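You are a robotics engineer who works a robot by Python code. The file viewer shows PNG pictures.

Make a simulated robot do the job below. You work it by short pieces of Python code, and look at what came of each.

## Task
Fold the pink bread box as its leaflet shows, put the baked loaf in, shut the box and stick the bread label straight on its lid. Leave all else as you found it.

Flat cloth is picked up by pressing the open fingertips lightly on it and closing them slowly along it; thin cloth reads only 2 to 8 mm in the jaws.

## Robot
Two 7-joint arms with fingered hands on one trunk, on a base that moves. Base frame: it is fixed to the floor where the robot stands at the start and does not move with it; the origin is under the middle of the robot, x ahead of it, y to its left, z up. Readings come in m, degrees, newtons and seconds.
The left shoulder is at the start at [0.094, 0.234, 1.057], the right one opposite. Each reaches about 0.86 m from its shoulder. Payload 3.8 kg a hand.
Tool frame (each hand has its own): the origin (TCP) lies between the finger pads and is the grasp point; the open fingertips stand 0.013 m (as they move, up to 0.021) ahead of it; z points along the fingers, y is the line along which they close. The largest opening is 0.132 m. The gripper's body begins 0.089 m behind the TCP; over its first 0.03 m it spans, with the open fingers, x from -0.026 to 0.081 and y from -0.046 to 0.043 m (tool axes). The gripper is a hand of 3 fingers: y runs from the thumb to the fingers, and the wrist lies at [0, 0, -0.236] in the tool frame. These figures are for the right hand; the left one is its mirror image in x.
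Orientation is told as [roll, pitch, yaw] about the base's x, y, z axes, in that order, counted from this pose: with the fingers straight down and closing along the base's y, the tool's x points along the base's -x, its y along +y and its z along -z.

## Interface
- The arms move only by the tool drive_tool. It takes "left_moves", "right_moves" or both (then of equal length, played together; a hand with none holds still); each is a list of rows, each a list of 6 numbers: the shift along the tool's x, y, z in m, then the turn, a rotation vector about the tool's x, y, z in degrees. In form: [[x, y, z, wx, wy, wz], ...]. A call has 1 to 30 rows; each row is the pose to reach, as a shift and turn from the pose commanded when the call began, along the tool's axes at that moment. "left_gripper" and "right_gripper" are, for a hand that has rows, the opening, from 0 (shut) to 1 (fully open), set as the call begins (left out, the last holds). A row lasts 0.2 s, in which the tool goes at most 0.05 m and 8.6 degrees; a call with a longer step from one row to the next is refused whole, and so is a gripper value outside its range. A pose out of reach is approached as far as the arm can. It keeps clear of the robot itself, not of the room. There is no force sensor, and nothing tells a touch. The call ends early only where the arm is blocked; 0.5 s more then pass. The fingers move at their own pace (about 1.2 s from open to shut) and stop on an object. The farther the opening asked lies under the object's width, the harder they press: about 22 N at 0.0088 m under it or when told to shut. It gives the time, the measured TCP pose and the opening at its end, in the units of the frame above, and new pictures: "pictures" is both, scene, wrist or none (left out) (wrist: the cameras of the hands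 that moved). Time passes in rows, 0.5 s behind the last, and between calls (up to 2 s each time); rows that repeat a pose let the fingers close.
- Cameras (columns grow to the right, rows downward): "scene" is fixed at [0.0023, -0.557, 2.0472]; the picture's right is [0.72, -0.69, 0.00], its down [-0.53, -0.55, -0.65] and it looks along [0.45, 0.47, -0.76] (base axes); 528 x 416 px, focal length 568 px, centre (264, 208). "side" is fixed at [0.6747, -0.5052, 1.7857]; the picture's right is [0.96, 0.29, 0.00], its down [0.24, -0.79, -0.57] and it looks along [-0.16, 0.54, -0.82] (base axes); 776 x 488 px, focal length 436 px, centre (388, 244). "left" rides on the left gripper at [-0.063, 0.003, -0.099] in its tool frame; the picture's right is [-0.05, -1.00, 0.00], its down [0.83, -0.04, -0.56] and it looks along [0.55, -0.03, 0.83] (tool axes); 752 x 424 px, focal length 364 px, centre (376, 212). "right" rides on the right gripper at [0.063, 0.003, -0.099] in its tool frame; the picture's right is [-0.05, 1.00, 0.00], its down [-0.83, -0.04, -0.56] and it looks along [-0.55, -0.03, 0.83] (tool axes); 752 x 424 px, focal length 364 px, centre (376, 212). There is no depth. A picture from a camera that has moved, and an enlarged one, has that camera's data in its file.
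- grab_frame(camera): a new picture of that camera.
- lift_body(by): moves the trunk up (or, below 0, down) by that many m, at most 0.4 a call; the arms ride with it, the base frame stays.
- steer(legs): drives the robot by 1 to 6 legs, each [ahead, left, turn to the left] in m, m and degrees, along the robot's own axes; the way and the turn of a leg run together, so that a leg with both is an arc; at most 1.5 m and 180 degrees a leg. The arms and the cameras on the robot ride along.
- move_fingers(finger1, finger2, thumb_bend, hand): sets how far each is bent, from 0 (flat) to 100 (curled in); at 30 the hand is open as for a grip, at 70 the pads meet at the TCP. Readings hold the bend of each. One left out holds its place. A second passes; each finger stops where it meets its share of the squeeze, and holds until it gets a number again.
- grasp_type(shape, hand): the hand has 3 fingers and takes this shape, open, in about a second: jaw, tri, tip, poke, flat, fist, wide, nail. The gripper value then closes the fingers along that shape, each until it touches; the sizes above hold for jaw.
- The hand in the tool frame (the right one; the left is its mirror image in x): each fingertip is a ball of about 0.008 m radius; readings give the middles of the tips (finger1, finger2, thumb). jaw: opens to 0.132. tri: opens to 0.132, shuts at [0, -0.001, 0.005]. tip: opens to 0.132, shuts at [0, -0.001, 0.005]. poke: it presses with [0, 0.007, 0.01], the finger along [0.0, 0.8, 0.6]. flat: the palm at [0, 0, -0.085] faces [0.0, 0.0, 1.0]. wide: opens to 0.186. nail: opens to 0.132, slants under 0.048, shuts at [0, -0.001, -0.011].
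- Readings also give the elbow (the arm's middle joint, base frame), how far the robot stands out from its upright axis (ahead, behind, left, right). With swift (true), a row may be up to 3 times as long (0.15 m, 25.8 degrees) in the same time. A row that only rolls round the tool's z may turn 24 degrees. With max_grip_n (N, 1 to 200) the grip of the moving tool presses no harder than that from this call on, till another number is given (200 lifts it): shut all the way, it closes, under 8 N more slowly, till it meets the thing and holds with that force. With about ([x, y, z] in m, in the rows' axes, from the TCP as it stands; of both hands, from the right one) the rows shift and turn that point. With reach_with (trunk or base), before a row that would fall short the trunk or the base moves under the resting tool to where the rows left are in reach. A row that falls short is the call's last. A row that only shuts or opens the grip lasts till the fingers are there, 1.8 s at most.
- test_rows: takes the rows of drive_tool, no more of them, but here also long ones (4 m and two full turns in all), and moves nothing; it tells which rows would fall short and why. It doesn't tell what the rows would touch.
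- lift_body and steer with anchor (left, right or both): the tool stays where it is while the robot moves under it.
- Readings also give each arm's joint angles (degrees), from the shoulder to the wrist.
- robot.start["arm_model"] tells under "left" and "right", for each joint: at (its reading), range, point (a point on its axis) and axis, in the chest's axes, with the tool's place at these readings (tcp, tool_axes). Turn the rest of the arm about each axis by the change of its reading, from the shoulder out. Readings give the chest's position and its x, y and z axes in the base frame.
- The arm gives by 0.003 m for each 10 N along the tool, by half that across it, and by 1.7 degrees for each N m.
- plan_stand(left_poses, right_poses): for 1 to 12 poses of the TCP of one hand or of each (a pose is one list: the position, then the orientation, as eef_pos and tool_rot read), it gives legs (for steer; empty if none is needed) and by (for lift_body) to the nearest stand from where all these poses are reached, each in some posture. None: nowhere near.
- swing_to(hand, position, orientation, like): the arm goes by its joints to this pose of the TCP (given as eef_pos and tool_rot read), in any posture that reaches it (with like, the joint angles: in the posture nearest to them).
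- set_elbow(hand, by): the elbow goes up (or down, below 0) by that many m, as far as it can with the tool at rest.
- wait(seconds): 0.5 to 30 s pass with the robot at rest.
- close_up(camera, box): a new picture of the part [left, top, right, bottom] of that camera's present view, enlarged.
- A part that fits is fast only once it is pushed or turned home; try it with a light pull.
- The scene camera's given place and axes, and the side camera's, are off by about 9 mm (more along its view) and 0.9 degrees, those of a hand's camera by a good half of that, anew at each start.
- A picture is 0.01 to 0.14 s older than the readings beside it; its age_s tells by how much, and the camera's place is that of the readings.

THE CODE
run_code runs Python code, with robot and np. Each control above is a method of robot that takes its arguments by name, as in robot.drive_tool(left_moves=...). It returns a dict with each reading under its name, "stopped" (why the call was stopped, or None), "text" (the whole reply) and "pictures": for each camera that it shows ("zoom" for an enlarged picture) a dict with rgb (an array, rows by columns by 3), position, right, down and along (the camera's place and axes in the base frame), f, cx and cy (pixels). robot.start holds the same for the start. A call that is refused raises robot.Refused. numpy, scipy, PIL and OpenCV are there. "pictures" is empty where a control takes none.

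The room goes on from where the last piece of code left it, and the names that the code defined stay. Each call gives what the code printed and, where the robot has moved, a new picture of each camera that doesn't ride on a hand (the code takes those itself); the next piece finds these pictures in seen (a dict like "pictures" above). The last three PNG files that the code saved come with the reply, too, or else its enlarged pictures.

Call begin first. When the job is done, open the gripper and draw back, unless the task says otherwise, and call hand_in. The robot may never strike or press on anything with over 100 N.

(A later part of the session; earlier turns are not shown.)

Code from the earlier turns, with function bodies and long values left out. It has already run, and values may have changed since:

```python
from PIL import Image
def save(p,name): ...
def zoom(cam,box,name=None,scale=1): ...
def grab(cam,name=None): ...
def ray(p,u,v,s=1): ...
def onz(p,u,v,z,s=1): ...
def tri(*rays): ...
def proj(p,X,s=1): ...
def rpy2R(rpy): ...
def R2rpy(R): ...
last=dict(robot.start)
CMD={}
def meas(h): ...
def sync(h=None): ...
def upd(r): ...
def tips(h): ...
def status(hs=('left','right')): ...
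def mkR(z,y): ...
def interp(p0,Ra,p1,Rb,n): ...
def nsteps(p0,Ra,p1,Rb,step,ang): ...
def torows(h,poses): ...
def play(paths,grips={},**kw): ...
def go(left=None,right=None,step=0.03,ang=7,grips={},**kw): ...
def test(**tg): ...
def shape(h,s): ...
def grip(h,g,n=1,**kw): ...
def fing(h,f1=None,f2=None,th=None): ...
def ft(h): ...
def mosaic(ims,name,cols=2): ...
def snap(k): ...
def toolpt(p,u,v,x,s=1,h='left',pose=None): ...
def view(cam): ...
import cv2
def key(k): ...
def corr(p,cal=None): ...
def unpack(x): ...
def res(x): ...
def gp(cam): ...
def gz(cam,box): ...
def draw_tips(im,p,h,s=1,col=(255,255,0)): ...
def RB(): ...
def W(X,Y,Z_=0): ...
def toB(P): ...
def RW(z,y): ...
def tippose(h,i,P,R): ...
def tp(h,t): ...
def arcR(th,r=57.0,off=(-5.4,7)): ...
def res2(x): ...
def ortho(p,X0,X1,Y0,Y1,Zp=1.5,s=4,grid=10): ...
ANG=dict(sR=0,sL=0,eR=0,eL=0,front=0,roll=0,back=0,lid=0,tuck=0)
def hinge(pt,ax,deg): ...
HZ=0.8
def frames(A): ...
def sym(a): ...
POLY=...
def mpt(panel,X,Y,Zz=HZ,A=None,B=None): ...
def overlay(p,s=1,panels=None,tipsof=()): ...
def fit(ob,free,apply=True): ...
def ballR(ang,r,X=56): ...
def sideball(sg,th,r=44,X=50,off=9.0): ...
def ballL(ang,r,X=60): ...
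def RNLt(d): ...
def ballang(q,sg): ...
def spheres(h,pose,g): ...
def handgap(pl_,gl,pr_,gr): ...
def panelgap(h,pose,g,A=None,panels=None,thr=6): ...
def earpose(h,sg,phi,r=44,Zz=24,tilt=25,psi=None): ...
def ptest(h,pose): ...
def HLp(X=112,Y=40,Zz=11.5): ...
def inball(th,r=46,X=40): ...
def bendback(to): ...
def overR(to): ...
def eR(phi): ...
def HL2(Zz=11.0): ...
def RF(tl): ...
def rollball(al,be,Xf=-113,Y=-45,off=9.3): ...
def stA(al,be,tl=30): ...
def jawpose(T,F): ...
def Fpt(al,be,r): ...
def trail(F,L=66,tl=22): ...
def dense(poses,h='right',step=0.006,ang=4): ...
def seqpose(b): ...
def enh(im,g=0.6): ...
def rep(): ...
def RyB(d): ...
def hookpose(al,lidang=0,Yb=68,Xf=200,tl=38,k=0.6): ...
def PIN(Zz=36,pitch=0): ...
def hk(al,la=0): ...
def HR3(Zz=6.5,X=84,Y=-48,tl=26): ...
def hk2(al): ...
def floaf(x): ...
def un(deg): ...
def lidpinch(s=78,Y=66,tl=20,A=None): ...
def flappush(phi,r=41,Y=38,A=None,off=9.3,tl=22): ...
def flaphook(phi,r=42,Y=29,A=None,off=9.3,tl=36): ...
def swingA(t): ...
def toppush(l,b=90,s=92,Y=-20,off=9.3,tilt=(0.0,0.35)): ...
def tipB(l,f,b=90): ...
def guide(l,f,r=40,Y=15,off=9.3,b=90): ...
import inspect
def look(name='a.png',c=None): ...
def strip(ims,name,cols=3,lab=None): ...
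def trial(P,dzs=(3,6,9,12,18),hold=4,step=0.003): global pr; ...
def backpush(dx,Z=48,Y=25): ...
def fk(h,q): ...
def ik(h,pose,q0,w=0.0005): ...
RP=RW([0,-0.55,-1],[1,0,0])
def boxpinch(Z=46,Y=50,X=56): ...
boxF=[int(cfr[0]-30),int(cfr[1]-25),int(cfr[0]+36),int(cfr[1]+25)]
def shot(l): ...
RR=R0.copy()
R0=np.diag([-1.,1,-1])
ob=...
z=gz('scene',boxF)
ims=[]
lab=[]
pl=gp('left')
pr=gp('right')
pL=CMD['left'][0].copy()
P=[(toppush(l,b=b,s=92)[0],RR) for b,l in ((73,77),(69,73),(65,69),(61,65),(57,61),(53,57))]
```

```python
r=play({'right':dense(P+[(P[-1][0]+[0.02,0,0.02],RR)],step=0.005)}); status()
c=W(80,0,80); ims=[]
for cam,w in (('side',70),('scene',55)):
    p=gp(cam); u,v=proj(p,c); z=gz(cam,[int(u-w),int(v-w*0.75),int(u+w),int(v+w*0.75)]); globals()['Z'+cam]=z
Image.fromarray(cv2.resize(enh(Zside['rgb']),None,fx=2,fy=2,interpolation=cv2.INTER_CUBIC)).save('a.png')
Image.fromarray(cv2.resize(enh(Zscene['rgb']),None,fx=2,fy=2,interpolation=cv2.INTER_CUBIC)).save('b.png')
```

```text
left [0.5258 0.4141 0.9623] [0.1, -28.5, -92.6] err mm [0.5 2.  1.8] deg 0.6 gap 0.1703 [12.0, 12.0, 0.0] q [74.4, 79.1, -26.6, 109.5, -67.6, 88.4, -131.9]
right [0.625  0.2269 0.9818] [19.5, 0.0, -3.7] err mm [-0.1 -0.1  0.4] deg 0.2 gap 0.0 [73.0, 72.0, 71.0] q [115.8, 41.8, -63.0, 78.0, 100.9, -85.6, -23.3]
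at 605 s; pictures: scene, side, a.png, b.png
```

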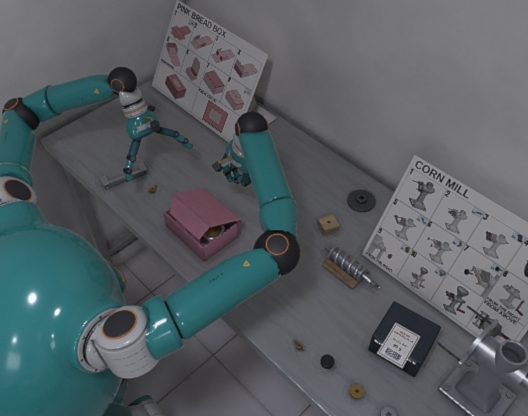

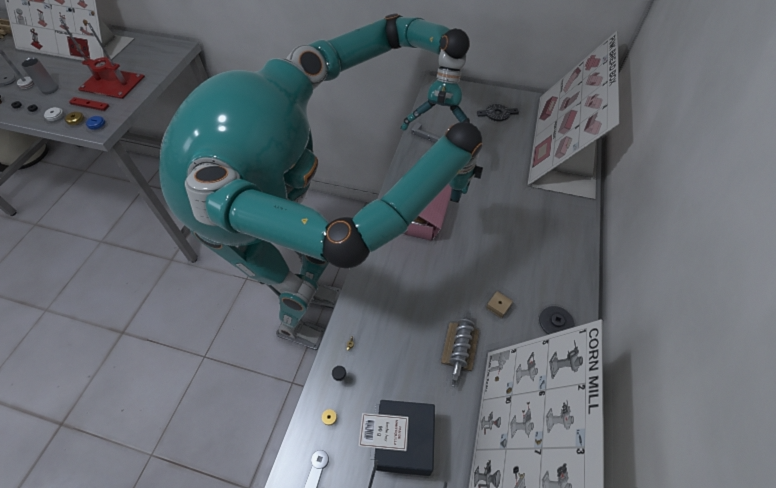

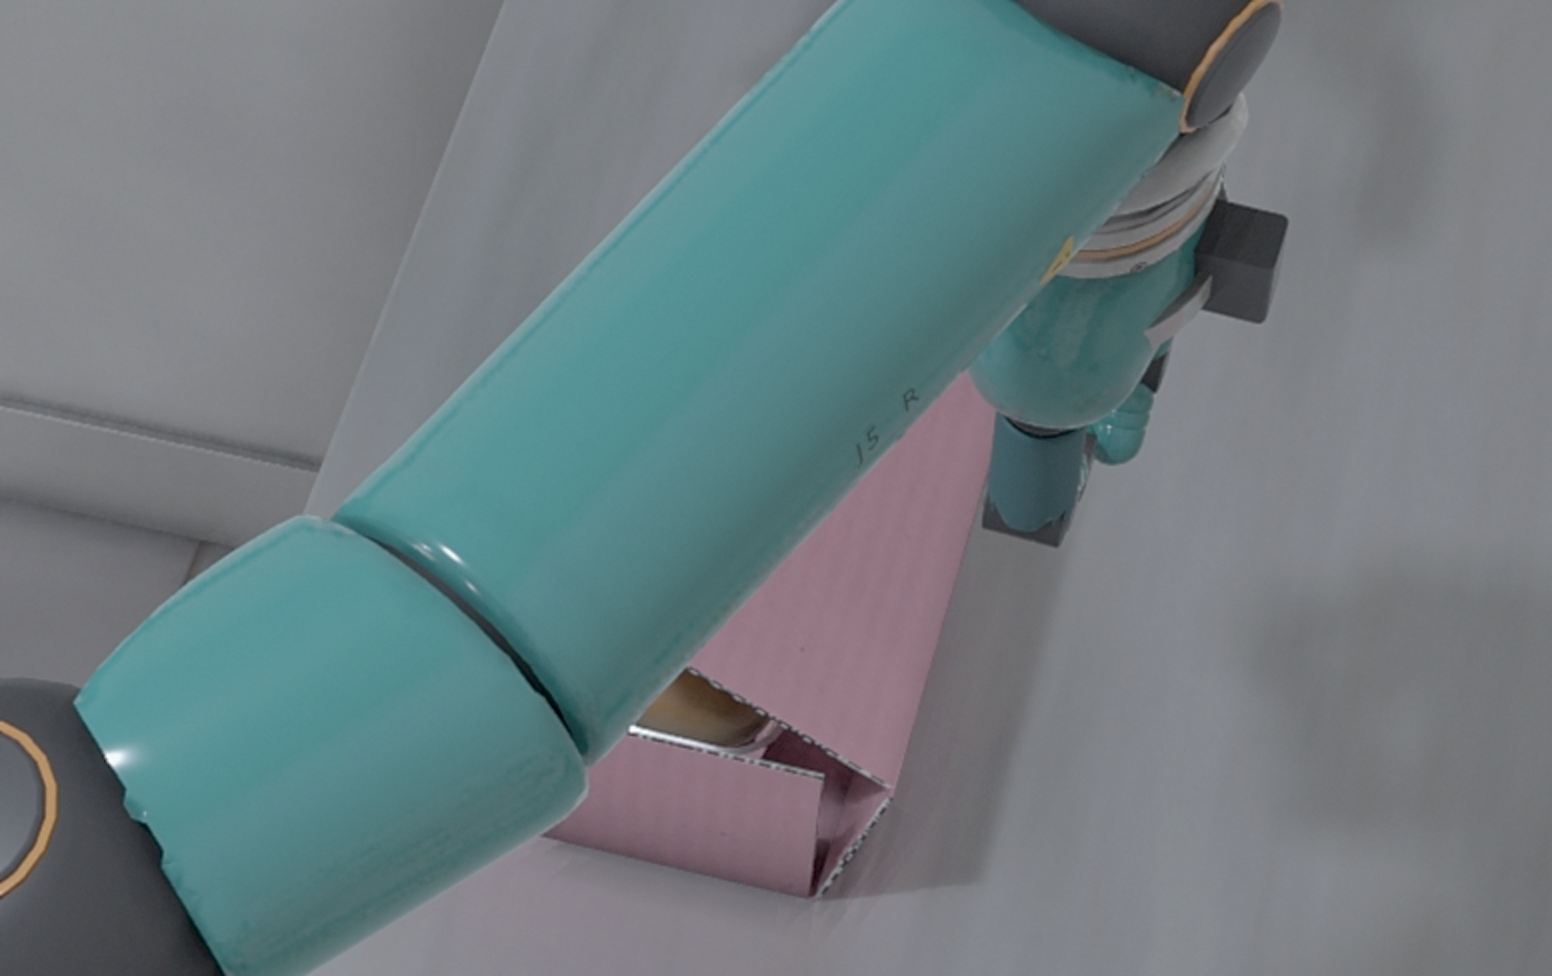

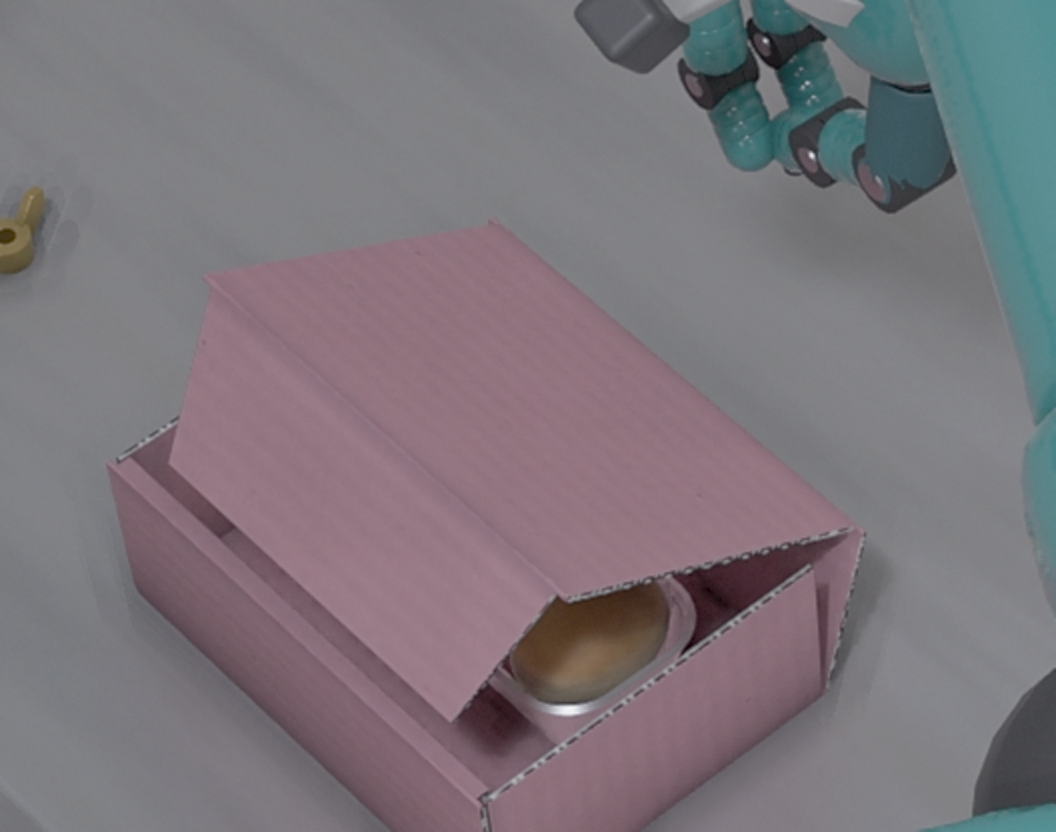

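```python
h=lambda u,v:(u/2,v/2)
print(POLY['sR'],POLY['eR'])
ob=[(Zscene,('lid',286,77.5),h(204,275)),(Zscene,('lid',286,-77.5),h(566,600)),(Zscene,('lid',174,-77.5),h(853,529)),(Zscene,('back',174,-81),h(864,533)),(Zscene,('back',174,81),h(490,217)),
(Zscene,('tuck',337,61.3),h(169,463)),(Zscene,('tuck',337,-61.3),h(452,721)),(Zscene,('front',-62.5,82),h(108,464)),(Zscene,('back',114.5,-81),h(828,686)),
(Zside,('back',174,-81),h(891,795)),(Zside,('back',114.5,-81),h(818,897)),(Zside,('lid',174,-77.5),h(887,787))]
fit(ob,['x','y','yaw','back','lid','tuck'])
print(tipB(ANG['lid'],ANG['tuck'],ANG['back']))
pr=gp('right'); pl=gp('left'); mosaic([overlay(Zside),overlay(Zscene),overlay(pr),overlay(pl)],'a.png')
```

```text
[(-2, -81), (113, -81), (113, -139.6), (-2, -139.6)] [(-2, -83.3), (-2, -138), (-41.5, -138), (-61.3, -128), (-61.3, -83.3)]
{'x': 465.8, 'y': 252.7, 'yaw': 0.2, 'back': 74.0, 'lid': 77.0, 'tuck': 82.3} res mm [-0.4  0.3  0.2 -0.5  0.3 -0.7 -0.4  0.1 -0.5  0.4  0.2  0.1 -0.2  0.   1.  -0.7 -0.4  1.5 -0.5 -0.2 -0.4  0.6  1.3 -0.7]
[ 2.3876 -0.     71.3389]
at 605 s; pictures: a.png
```

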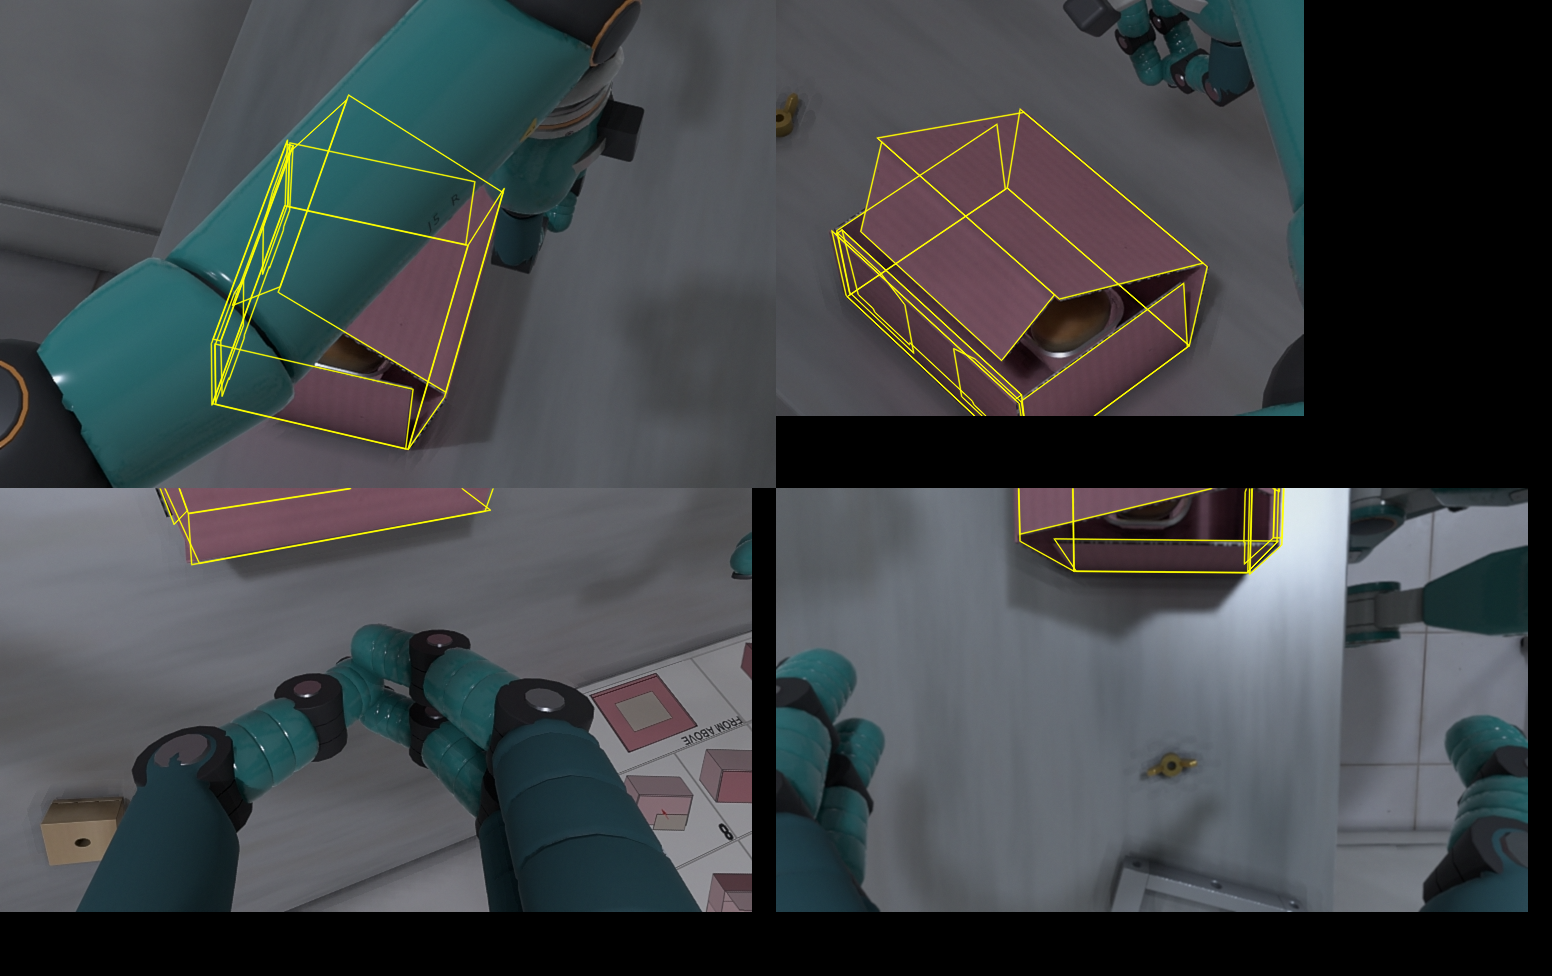

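```python
def sd(a): return np.sin(np.radians(a))
def cd(a): return np.cos(np.radians(a))
RLB=RW([sd(15)*sd(60),-cd(15)*sd(60),-cd(60)],[cd(15),sd(15),0])
THO=np.array([0,-0.075,0.004])
def block(dx=0,Y=71,Z=28): return tippose('left',THO,W(-4.8-8.5-dx,Y,Z),RLB)
RPU=RW([-0.38,0.35,-1],[0,1,0])
def push(b,Y=52,s=49,gap=0): return tippose('right',np.array([0.012,0.0025,0.004]),mpt('back',114.5+s,Y,HZ-9.3-gap,A=dict(ANG,back=b)),RPU)
print(panelgap('left',block(),1.0,thr=15))
for b,l in ((74,77),(82,77),(90,77),(98,77),(107,71)):
    A=dict(ANG,back=b,lid=l)
    print(b,tipB(l,82,b).round(0),toB(push(b)[0]).round(1),panelgap('right',push(b),0,A,thr=4),handgap(block(),1,push(b),0),panelgap('left',block(),1.0,A,panels=['tuck','lid']))
P,r_,N=spheres('left',block(),1.0); wn=np.array([0.52,0.468,0.828]); print('wingnut',(np.linalg.norm(P-wn,axis=1)-r_).min(), 'min z',(P[:,2]-r_).min())
LP=[(block(15,100,110)[0],RLB),block(12,85,35),block(10),block(0)]
RPp=[(push(74,gap=25)[0]+[0,0,0.07],RPU),push(74,gap=20),push(74,gap=3),push(107)]
test(left=LP,right=RPp)
```

```text
{'front': (-0.5, 'th0'), 'roll': (4.0, 'th0'), 'back': (13.7, 'f10'), 'sL': (2.5, 'th0'), 'eL': (1.5, 'th0'), 'table': (8.6, 'f20')}
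74 [ 2. -0. 72.] [149.2  48.4  43.9] {'back': (-0.0, 'f10'), 'lid': (0.7, 'f10')} (29.3, 'f10', 'f11') {}
82 [-7. -0. 55.] [142.8  48.4  46.6] {'back': (-0.0, 'f10'), 'lid': (1.9, 'f10')} (29.7, 'f10', 'f11') {}
90 [-13.   0.  38.] [136.1  48.4  48.4] {'back': (-0.0, 'f10'), 'lid': (3.0, 'f10')} (30.4, 'f10', 'f21') {'tuck': (4.6, 'th0')}
98 [-17.  -0.  20.] [129.2  48.4  49.2] {'back': (-0.0, 'f10'), 'lid': (3.8, 'f10')} (28.3, 'f10', 'f21') {'tuck': (-1.6, 'th0')}
107 [-24.  -0.  11.] [121.4  48.4  48.9] {'back': (-0.0, 'f10')} (26.4, 'f10', 'f21') {'tuck': (0.0, 'th0')}
wingnut 0.041943436633415085 min z 0.8291076951545868
right hand would fall short: row 1, 2 (row 1: the arm is stretched; short by 0.007 m and 2.0 degrees; another posture of the arm reaches the last pose; with reach_with the robot looks for a place from which the rows are in reach)
left fingertips at the last pose, as now bent (base frame): [[0.614, 0.372, 0.865], [0.611, 0.384, 0.844], [0.43, 0.331, 0.855]]
right fingertips at the last pose, as now bent (base frame): [[0.574, 0.305, 0.871], [0.597, 0.305, 0.862], [0.585, 0.298, 0.866]]
at 605 s; pictures: scene, side
```

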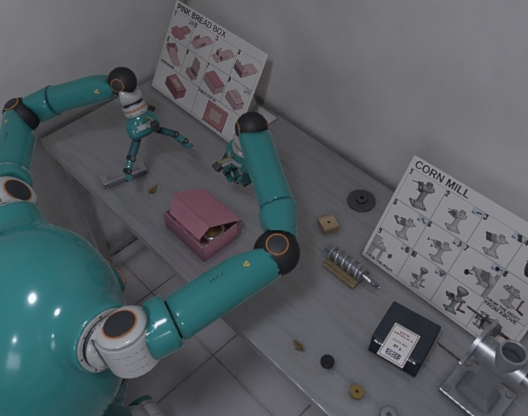

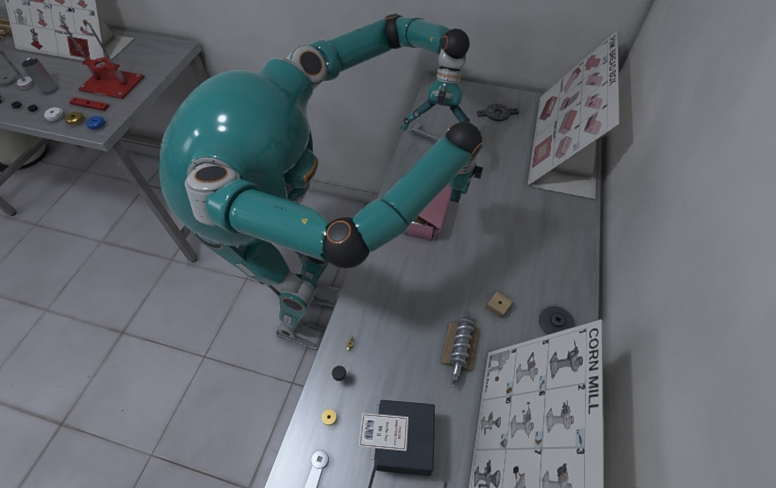

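```python
RPU=RW([-0.2,0.4,-1],[0,1,0])
for b,l in ((74,77),(82,77),(90,77),(98,77),(107,71)):
    A=dict(ANG,back=b,lid=l)
    print(b,toB(push(b)[0]).round(1),panelgap('right',push(b),0,A,thr=6),handgap(block(),1,push(b),0))
RPp=[(push(74,gap=15)[0]+[0,0,0.06],RPU),push(74,gap=15),push(74,gap=5),push(107)]
test(left=LP,right=RPp)
```

```text
74 [149.3  48.2  45.7] {'back': (-1.2, 'f10'), 'lid': (-1.2, 'f10')} (30.4, 'f10', 'f11')
82 [142.8  48.2  48.4] {'back': (-0.0, 'f10'), 'lid': (0.5, 'f10')} (31.2, 'f10', 'f10')
90 [136.1  48.2  50.2] {'back': (-0.0, 'f10'), 'lid': (1.7, 'f10')} (32.5, 'f10', 'f10')
98 [129.2  48.2  51. ] {'back': (-0.0, 'f10'), 'lid': (2.8, 'f10')} (31.4, 'f10', 'f20')
107 [121.4  48.2  50.8] {'back': (-0.0, 'f10'), 'lid': (3.8, 'f10')} (30.1, 'f10', 'f21')
every row is in reach
left fingertips at the last pose, as now bent (base frame): [[0.614, 0.372, 0.865], [0.611, 0.384, 0.844], [0.43, 0.331, 0.855]]
right fingertips at the last pose, as now bent (base frame): [[0.574, 0.305, 0.871], [0.598, 0.305, 0.866], [0.586, 0.298, 0.867]]
at 605 s; pictures: scene, side
```

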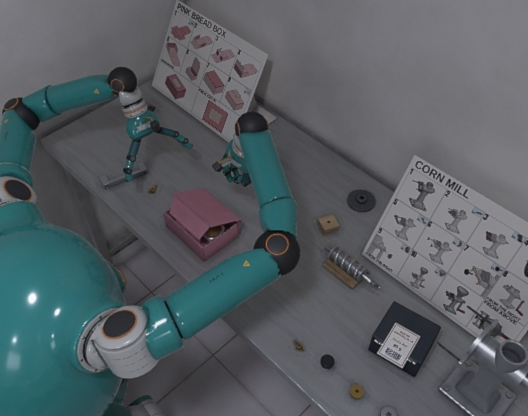

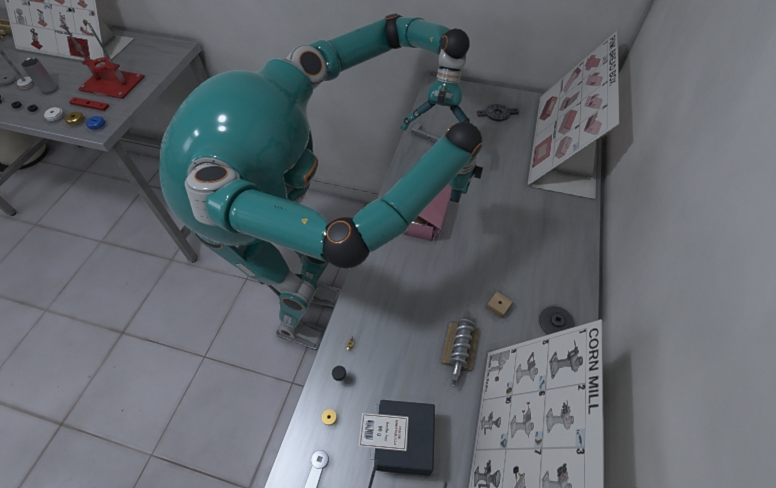

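```python
shape('left','jaw'); r=grip('left',1.0,20); print(last['left_fingertips'])
r=play({'left':dense(LP[:3],'left',0.015,6)}); 
r=go(left=block(1),step=0.003)
r=play({'right':dense(RPp[:3],'right',0.015,6)}); status()
look()
pl=gp('left'); pr=gp('right'); mosaic([pl['rgb'],overlay(pl,tipsof=['left']),pr['rgb'],overlay(pr)],'b.png')
```

```text
[[-0.0124, 0.0738, 0.0054], [0.0124, 0.0745, 0.0044], [0.0006, -0.0749, 0.0031]]
left [0.5238 0.3483 0.851 ] [0.2, -59.6, -75.2] err mm [1.1 1.6 0.5] deg 0.5 gap 0.1319 [30.0, 29.0, 29.0] q [37.6, 71.7, -19.6, 117.8, -70.5, 44.4, -138.5]
right [0.6206 0.3013 0.8655] [21.5, 11.2, 0.1] err mm [ 0.9 -0.2  0.6] deg 0.2 gap 0.0 [73.0, 72.0, 71.0] q [108.2, 23.8, -65.4, 56.2, 102.0, -82.1, -34.6]
at 617 s; pictures: scene, side, a.png, b.png
```

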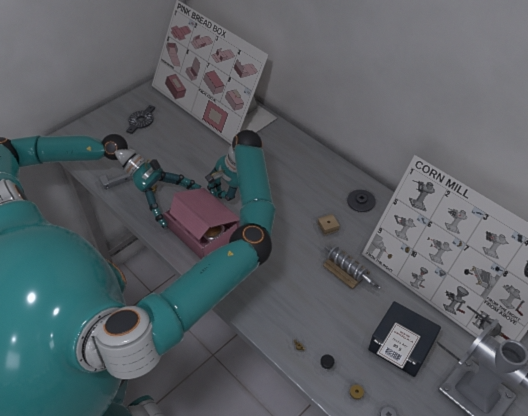

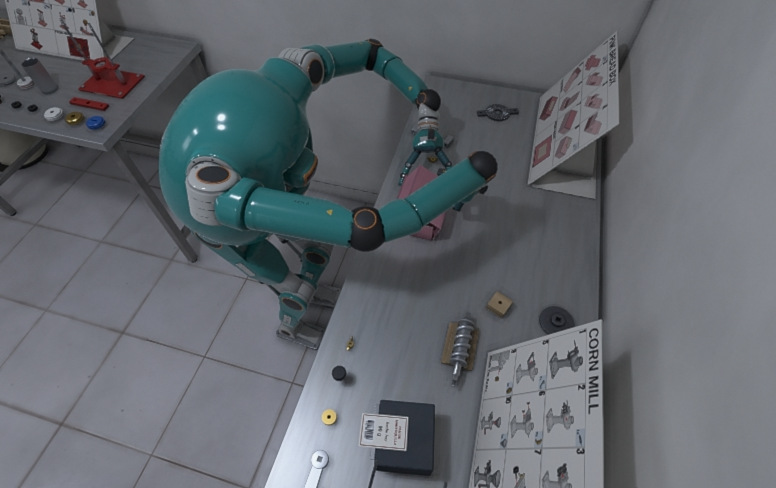

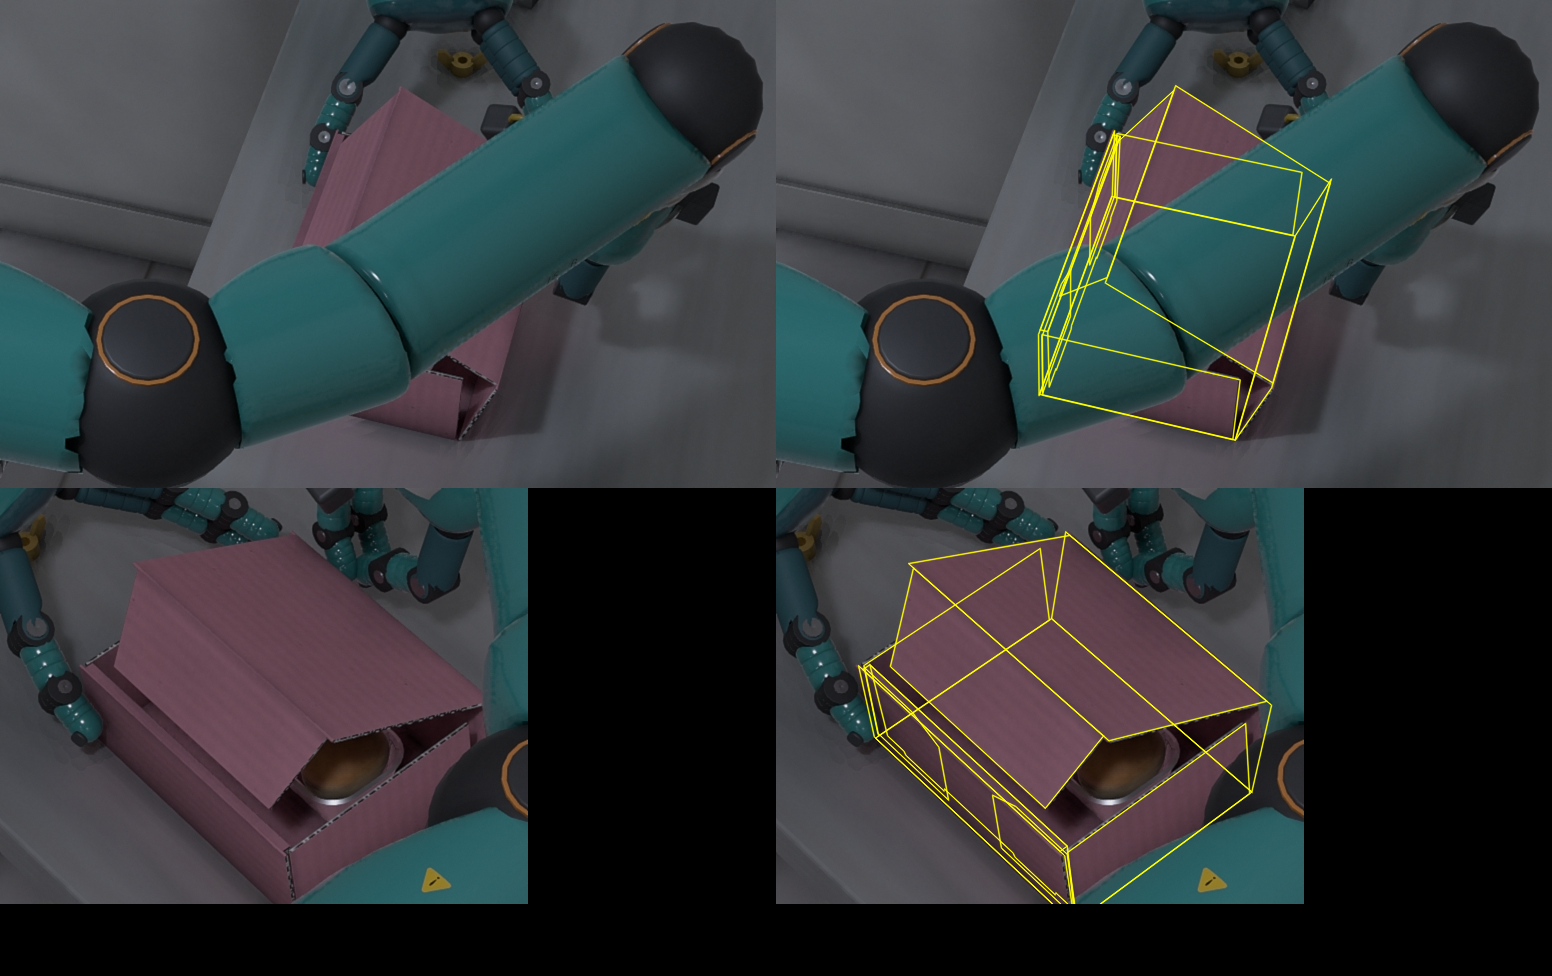

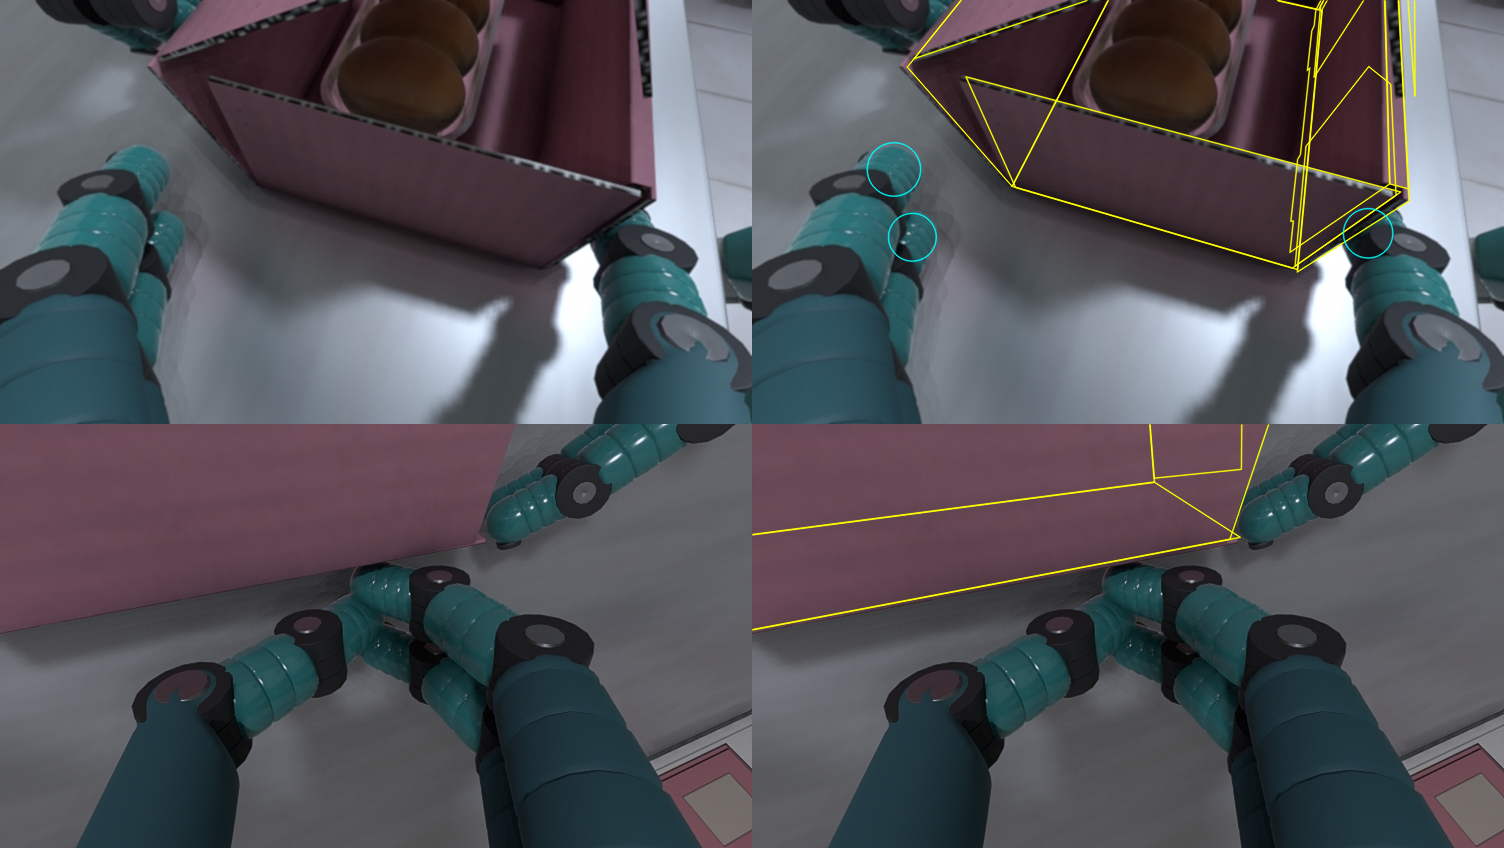

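```python
print(last['right_elbow'])
ims=[];lab=[]
def errs():
    return [ (toB(meas(h)[0])-toB(CMD[h][0])).round(1) for h in ('left','right')], last['left_fingertips'][2], last['right_fingertips'][0]
for b in (82,88,91,94):
    r=play({'right':dense([push(b)],step=0.002)}); print(b,errs()); ims.append(gp('left')['rgb']); lab.append(b)
strip(ims,'a.png',cols=2,lab=lab)
```

```text
[0.4663, -0.0108, 1.0649]
82 ([array([1.2, 1.7, 0.4]), array([ 0.7, -0.4,  0.3])], [0.0006, -0.0749, 0.0031], [0.0122, 0.002, 0.0037])
88 ([array([1.2, 1.8, 0.4]), array([ 0.2,  1.4, -1.2])], [0.0006, -0.0749, 0.0031], [0.0122, 0.002, 0.0037])
91 ([array([1.2, 1.8, 0.4]), array([-1.4, -0.4,  0.8])], [0.0006, -0.0749, 0.0031], [0.0122, 0.002, 0.0037])
94 ([array([1.2, 1.7, 0.4]), array([ 0.6, -0. ,  0.4])], [0.0006, -0.0749, 0.0031], [0.0122, 0.002, 0.0037])
at 621 s; pictures: scene, side, a.png
```

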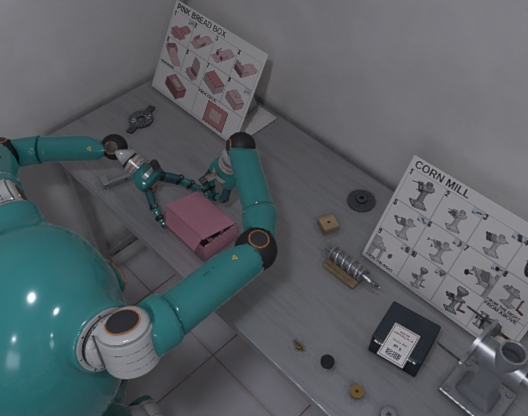

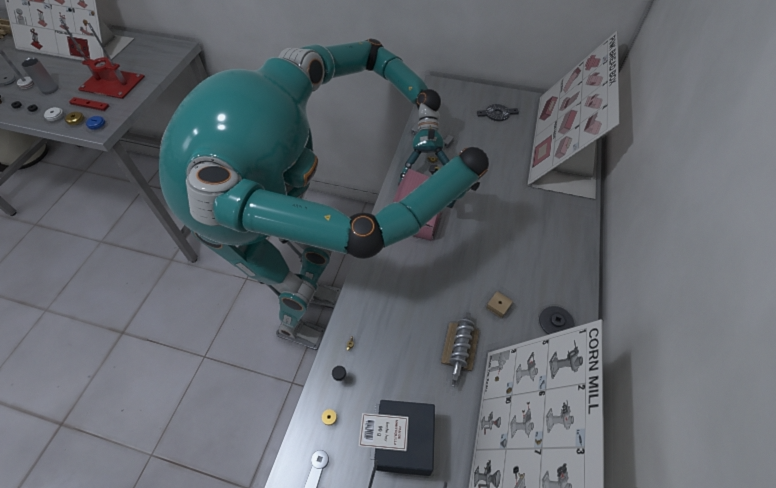

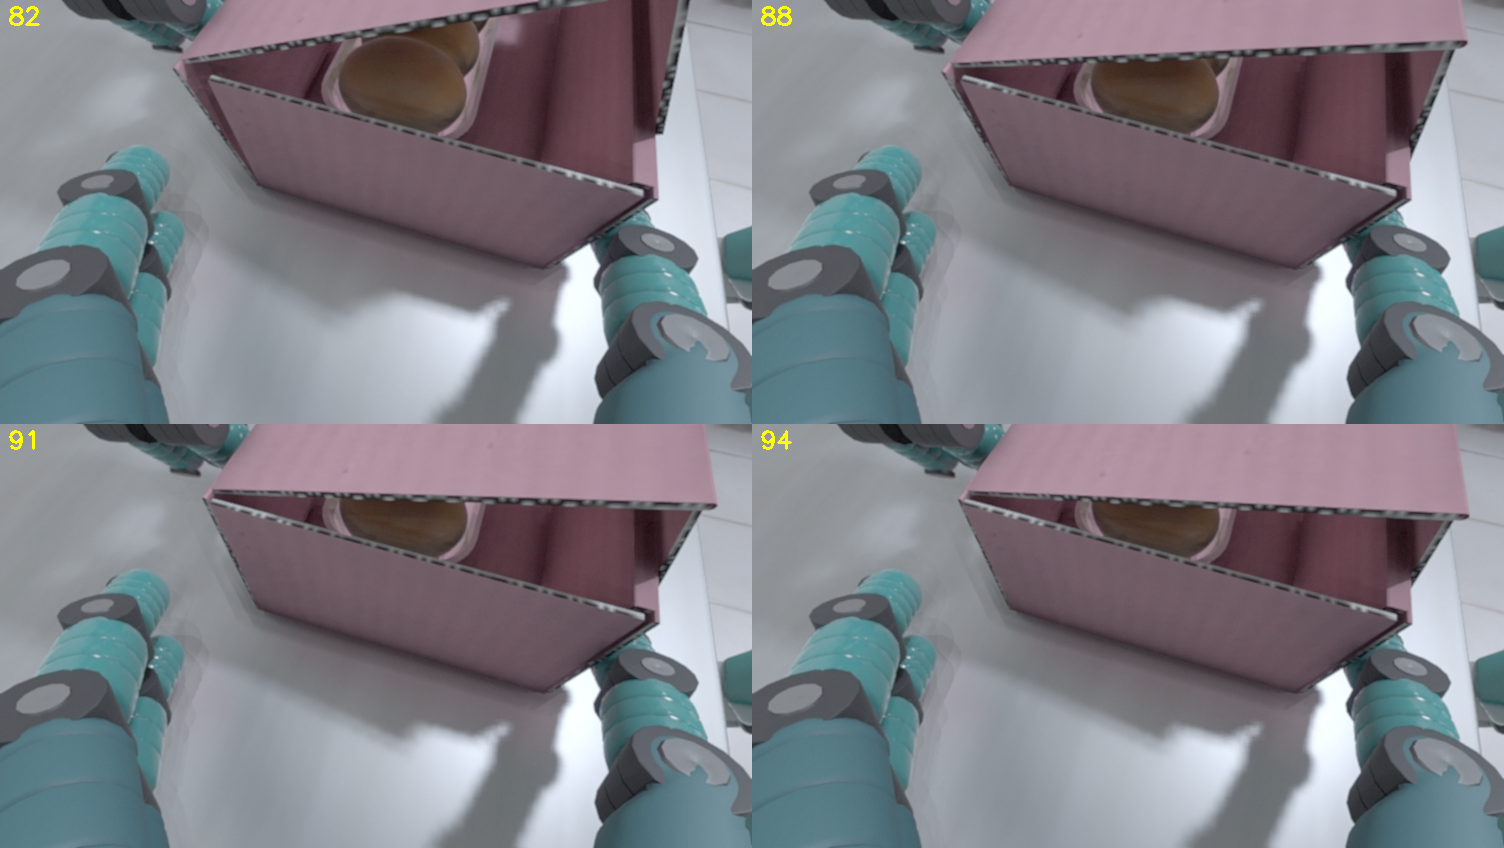

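```python
ims=[];lab=[]
for b in (96,98,100):
    r=play({'right':dense([push(b)],step=0.001)}); print(b,errs()); ims.append(gp('left')['rgb']); lab.append(b); ims.append(gz('left',[150,20,370,200])['rgb']); lab.append(b)
strip(ims,'a.png',cols=2,lab=lab)
```

```text
96 ([array([1. , 1.7, 0.3]), array([1.5, 0.1, 0.5])], [-0.0003, -0.0763, 0.0035], [0.0122, 0.002, 0.0037])
98 ([array([0.9, 1.8, 0.3]), array([ 1.6, -0.8, -0. ])], [0.0003, -0.0755, 0.0031], [0.0122, 0.002, 0.0037])
100 ([array([-1. ,  1.7, -0.4]), array([ 1. , -0.5, -0.8])], [-0.0002, -0.0774, 0.004], [0.0117, 0.0012, 0.0038])
at 623 s; pictures: scene, side, a.png
```

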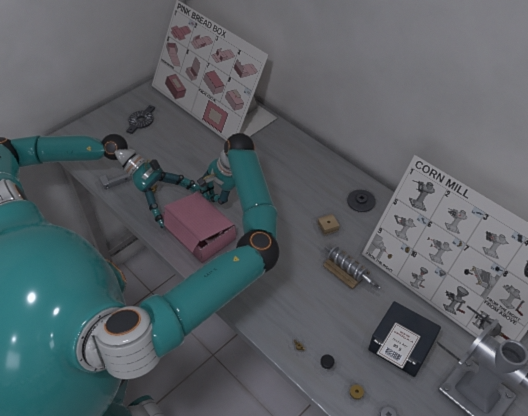

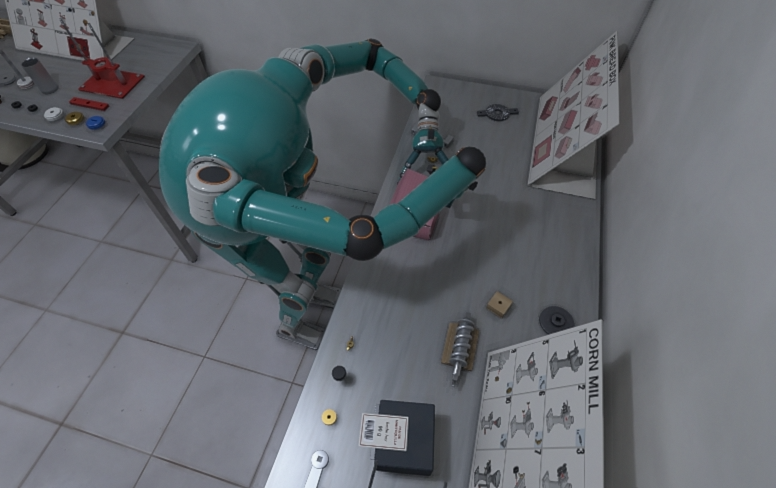

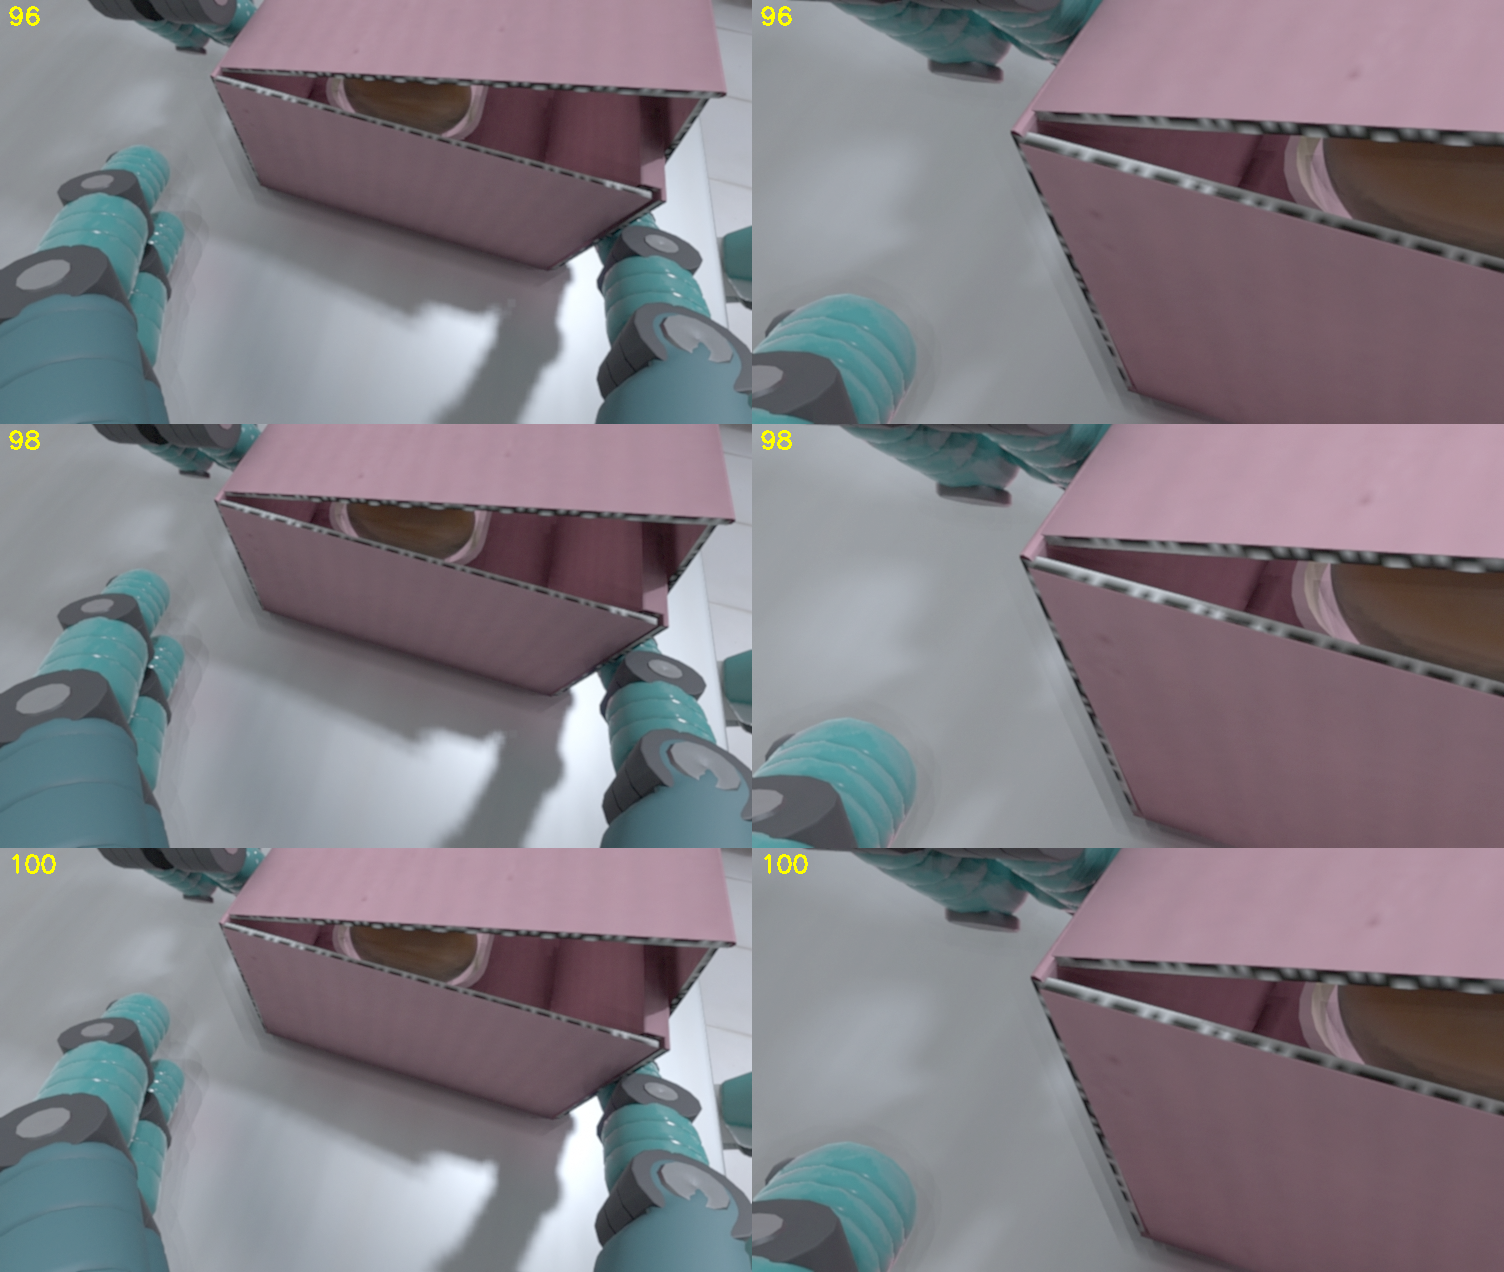

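```python
r=play({'right':dense([push(90),push(80),push(74,gap=10)],step=0.002)}); print(errs())
pl=gp('left'); z=gz('left',[450,0,752,220])
mosaic([enh(pl['rgb']),overlay(pl),enh(z['rgb']),overlay(z)],'a.png')
```

```text
([array([0.4, 3. , 0.6]), array([ 0. , -0.2, -1.1])], [-0.0003, -0.0752, 0.0042], [0.0117, 0.0012, 0.0038])
at 627 s; pictures: scene, side, a.png
```

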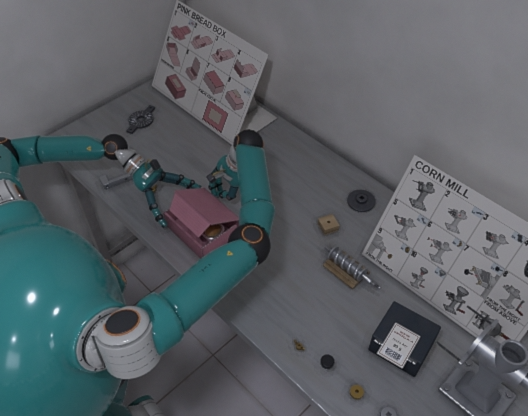

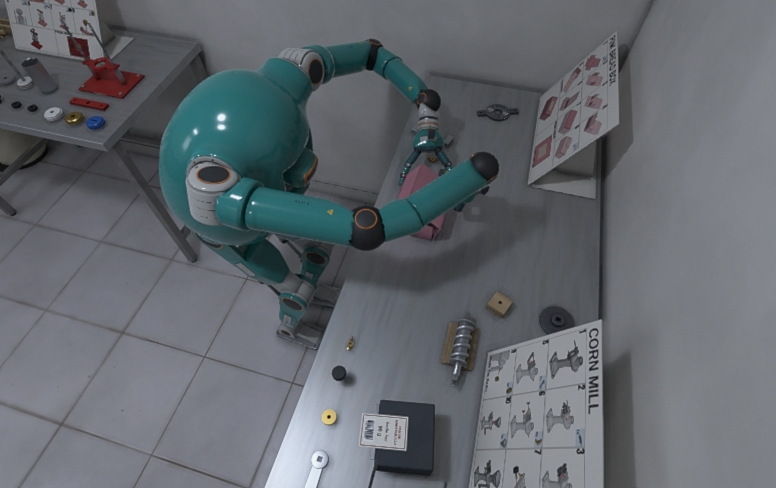

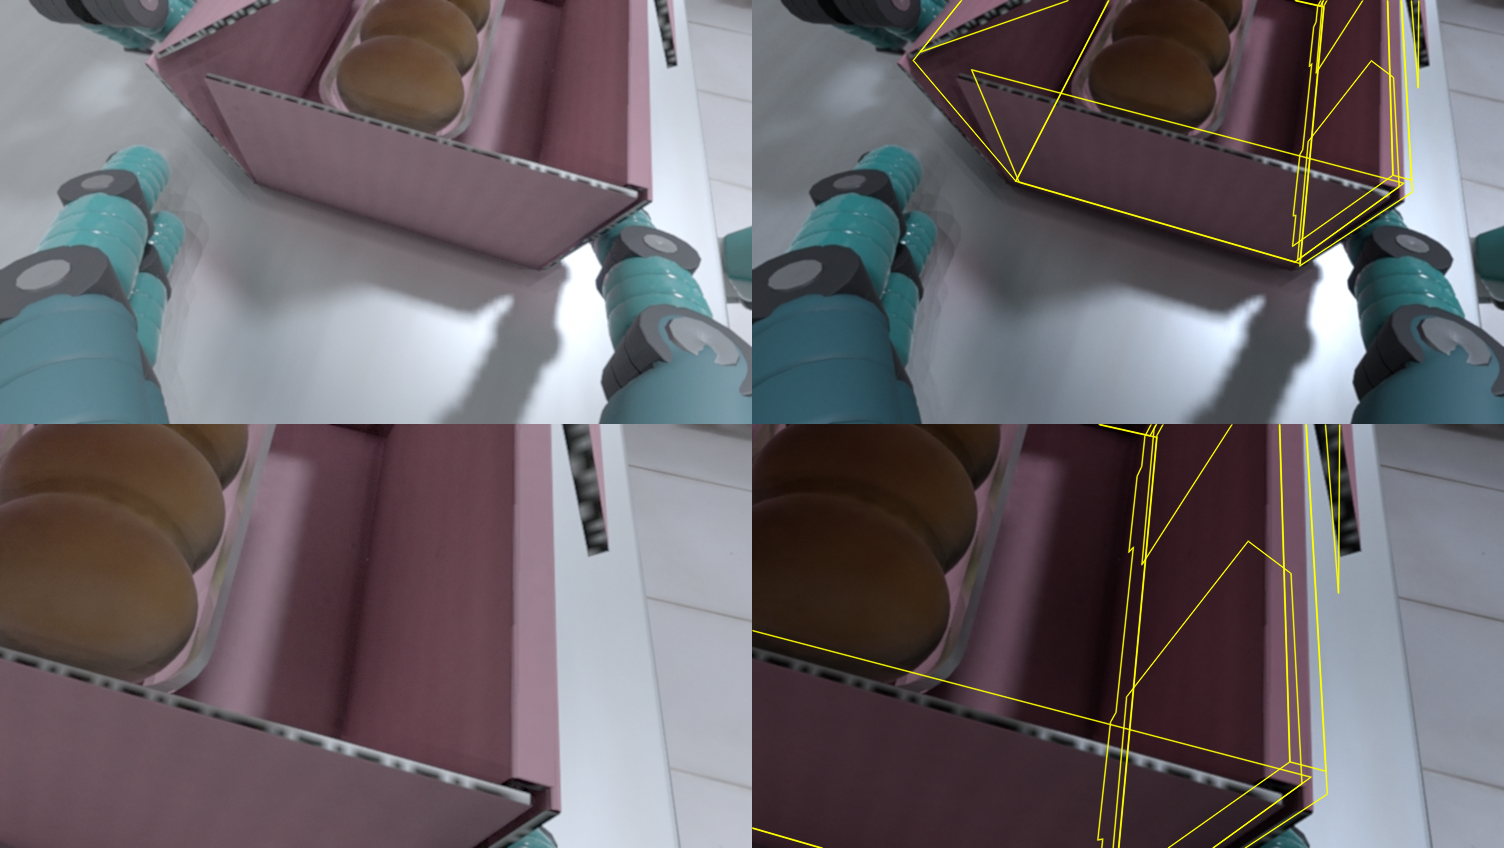

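```python
r=play({'right':dense([(push(74,gap=15)[0]+[0,0,0.07],RPU),(W(110,-25,150),RR)],step=0.015)}); status()
c=W(60,0,70)
p=gp('scene'); u,v=proj(p,c); Zscene=gz('scene',[int(u-55),int(v-41),int(u+55),int(v+41)])
pl=gp('left')
Image.fromarray(cv2.resize(enh(Zscene['rgb']),None,fx=2,fy=2,interpolation=cv2.INTER_CUBIC)).save('a.png')
Image.fromarray(cv2.resize(enh(pl['rgb']),None,fx=2,fy=2,interpolation=cv2.INTER_CUBIC)).save('b.png')
```

```text
left [0.5231 0.3497 0.851 ] [0.2, -59.6, -75.1] err mm [0.4 3.  0.5] deg 0.4 gap 0.1312 [30.0, 29.0, 31.0] q [37.8, 72.0, -19.3, 118.1, -70.4, 44.4, -138.2]
right [0.5766 0.2289 0.9711] [19.2, -0.1, -3.6] err mm [0.7 0.8 0.6] deg 0.2 gap 0.0 [73.0, 73.0, 71.0] q [113.6, 45.5, -62.5, 91.9, 99.9, -83.6, -13.8]
at 630 s; pictures: scene, side, a.png, b.png
```

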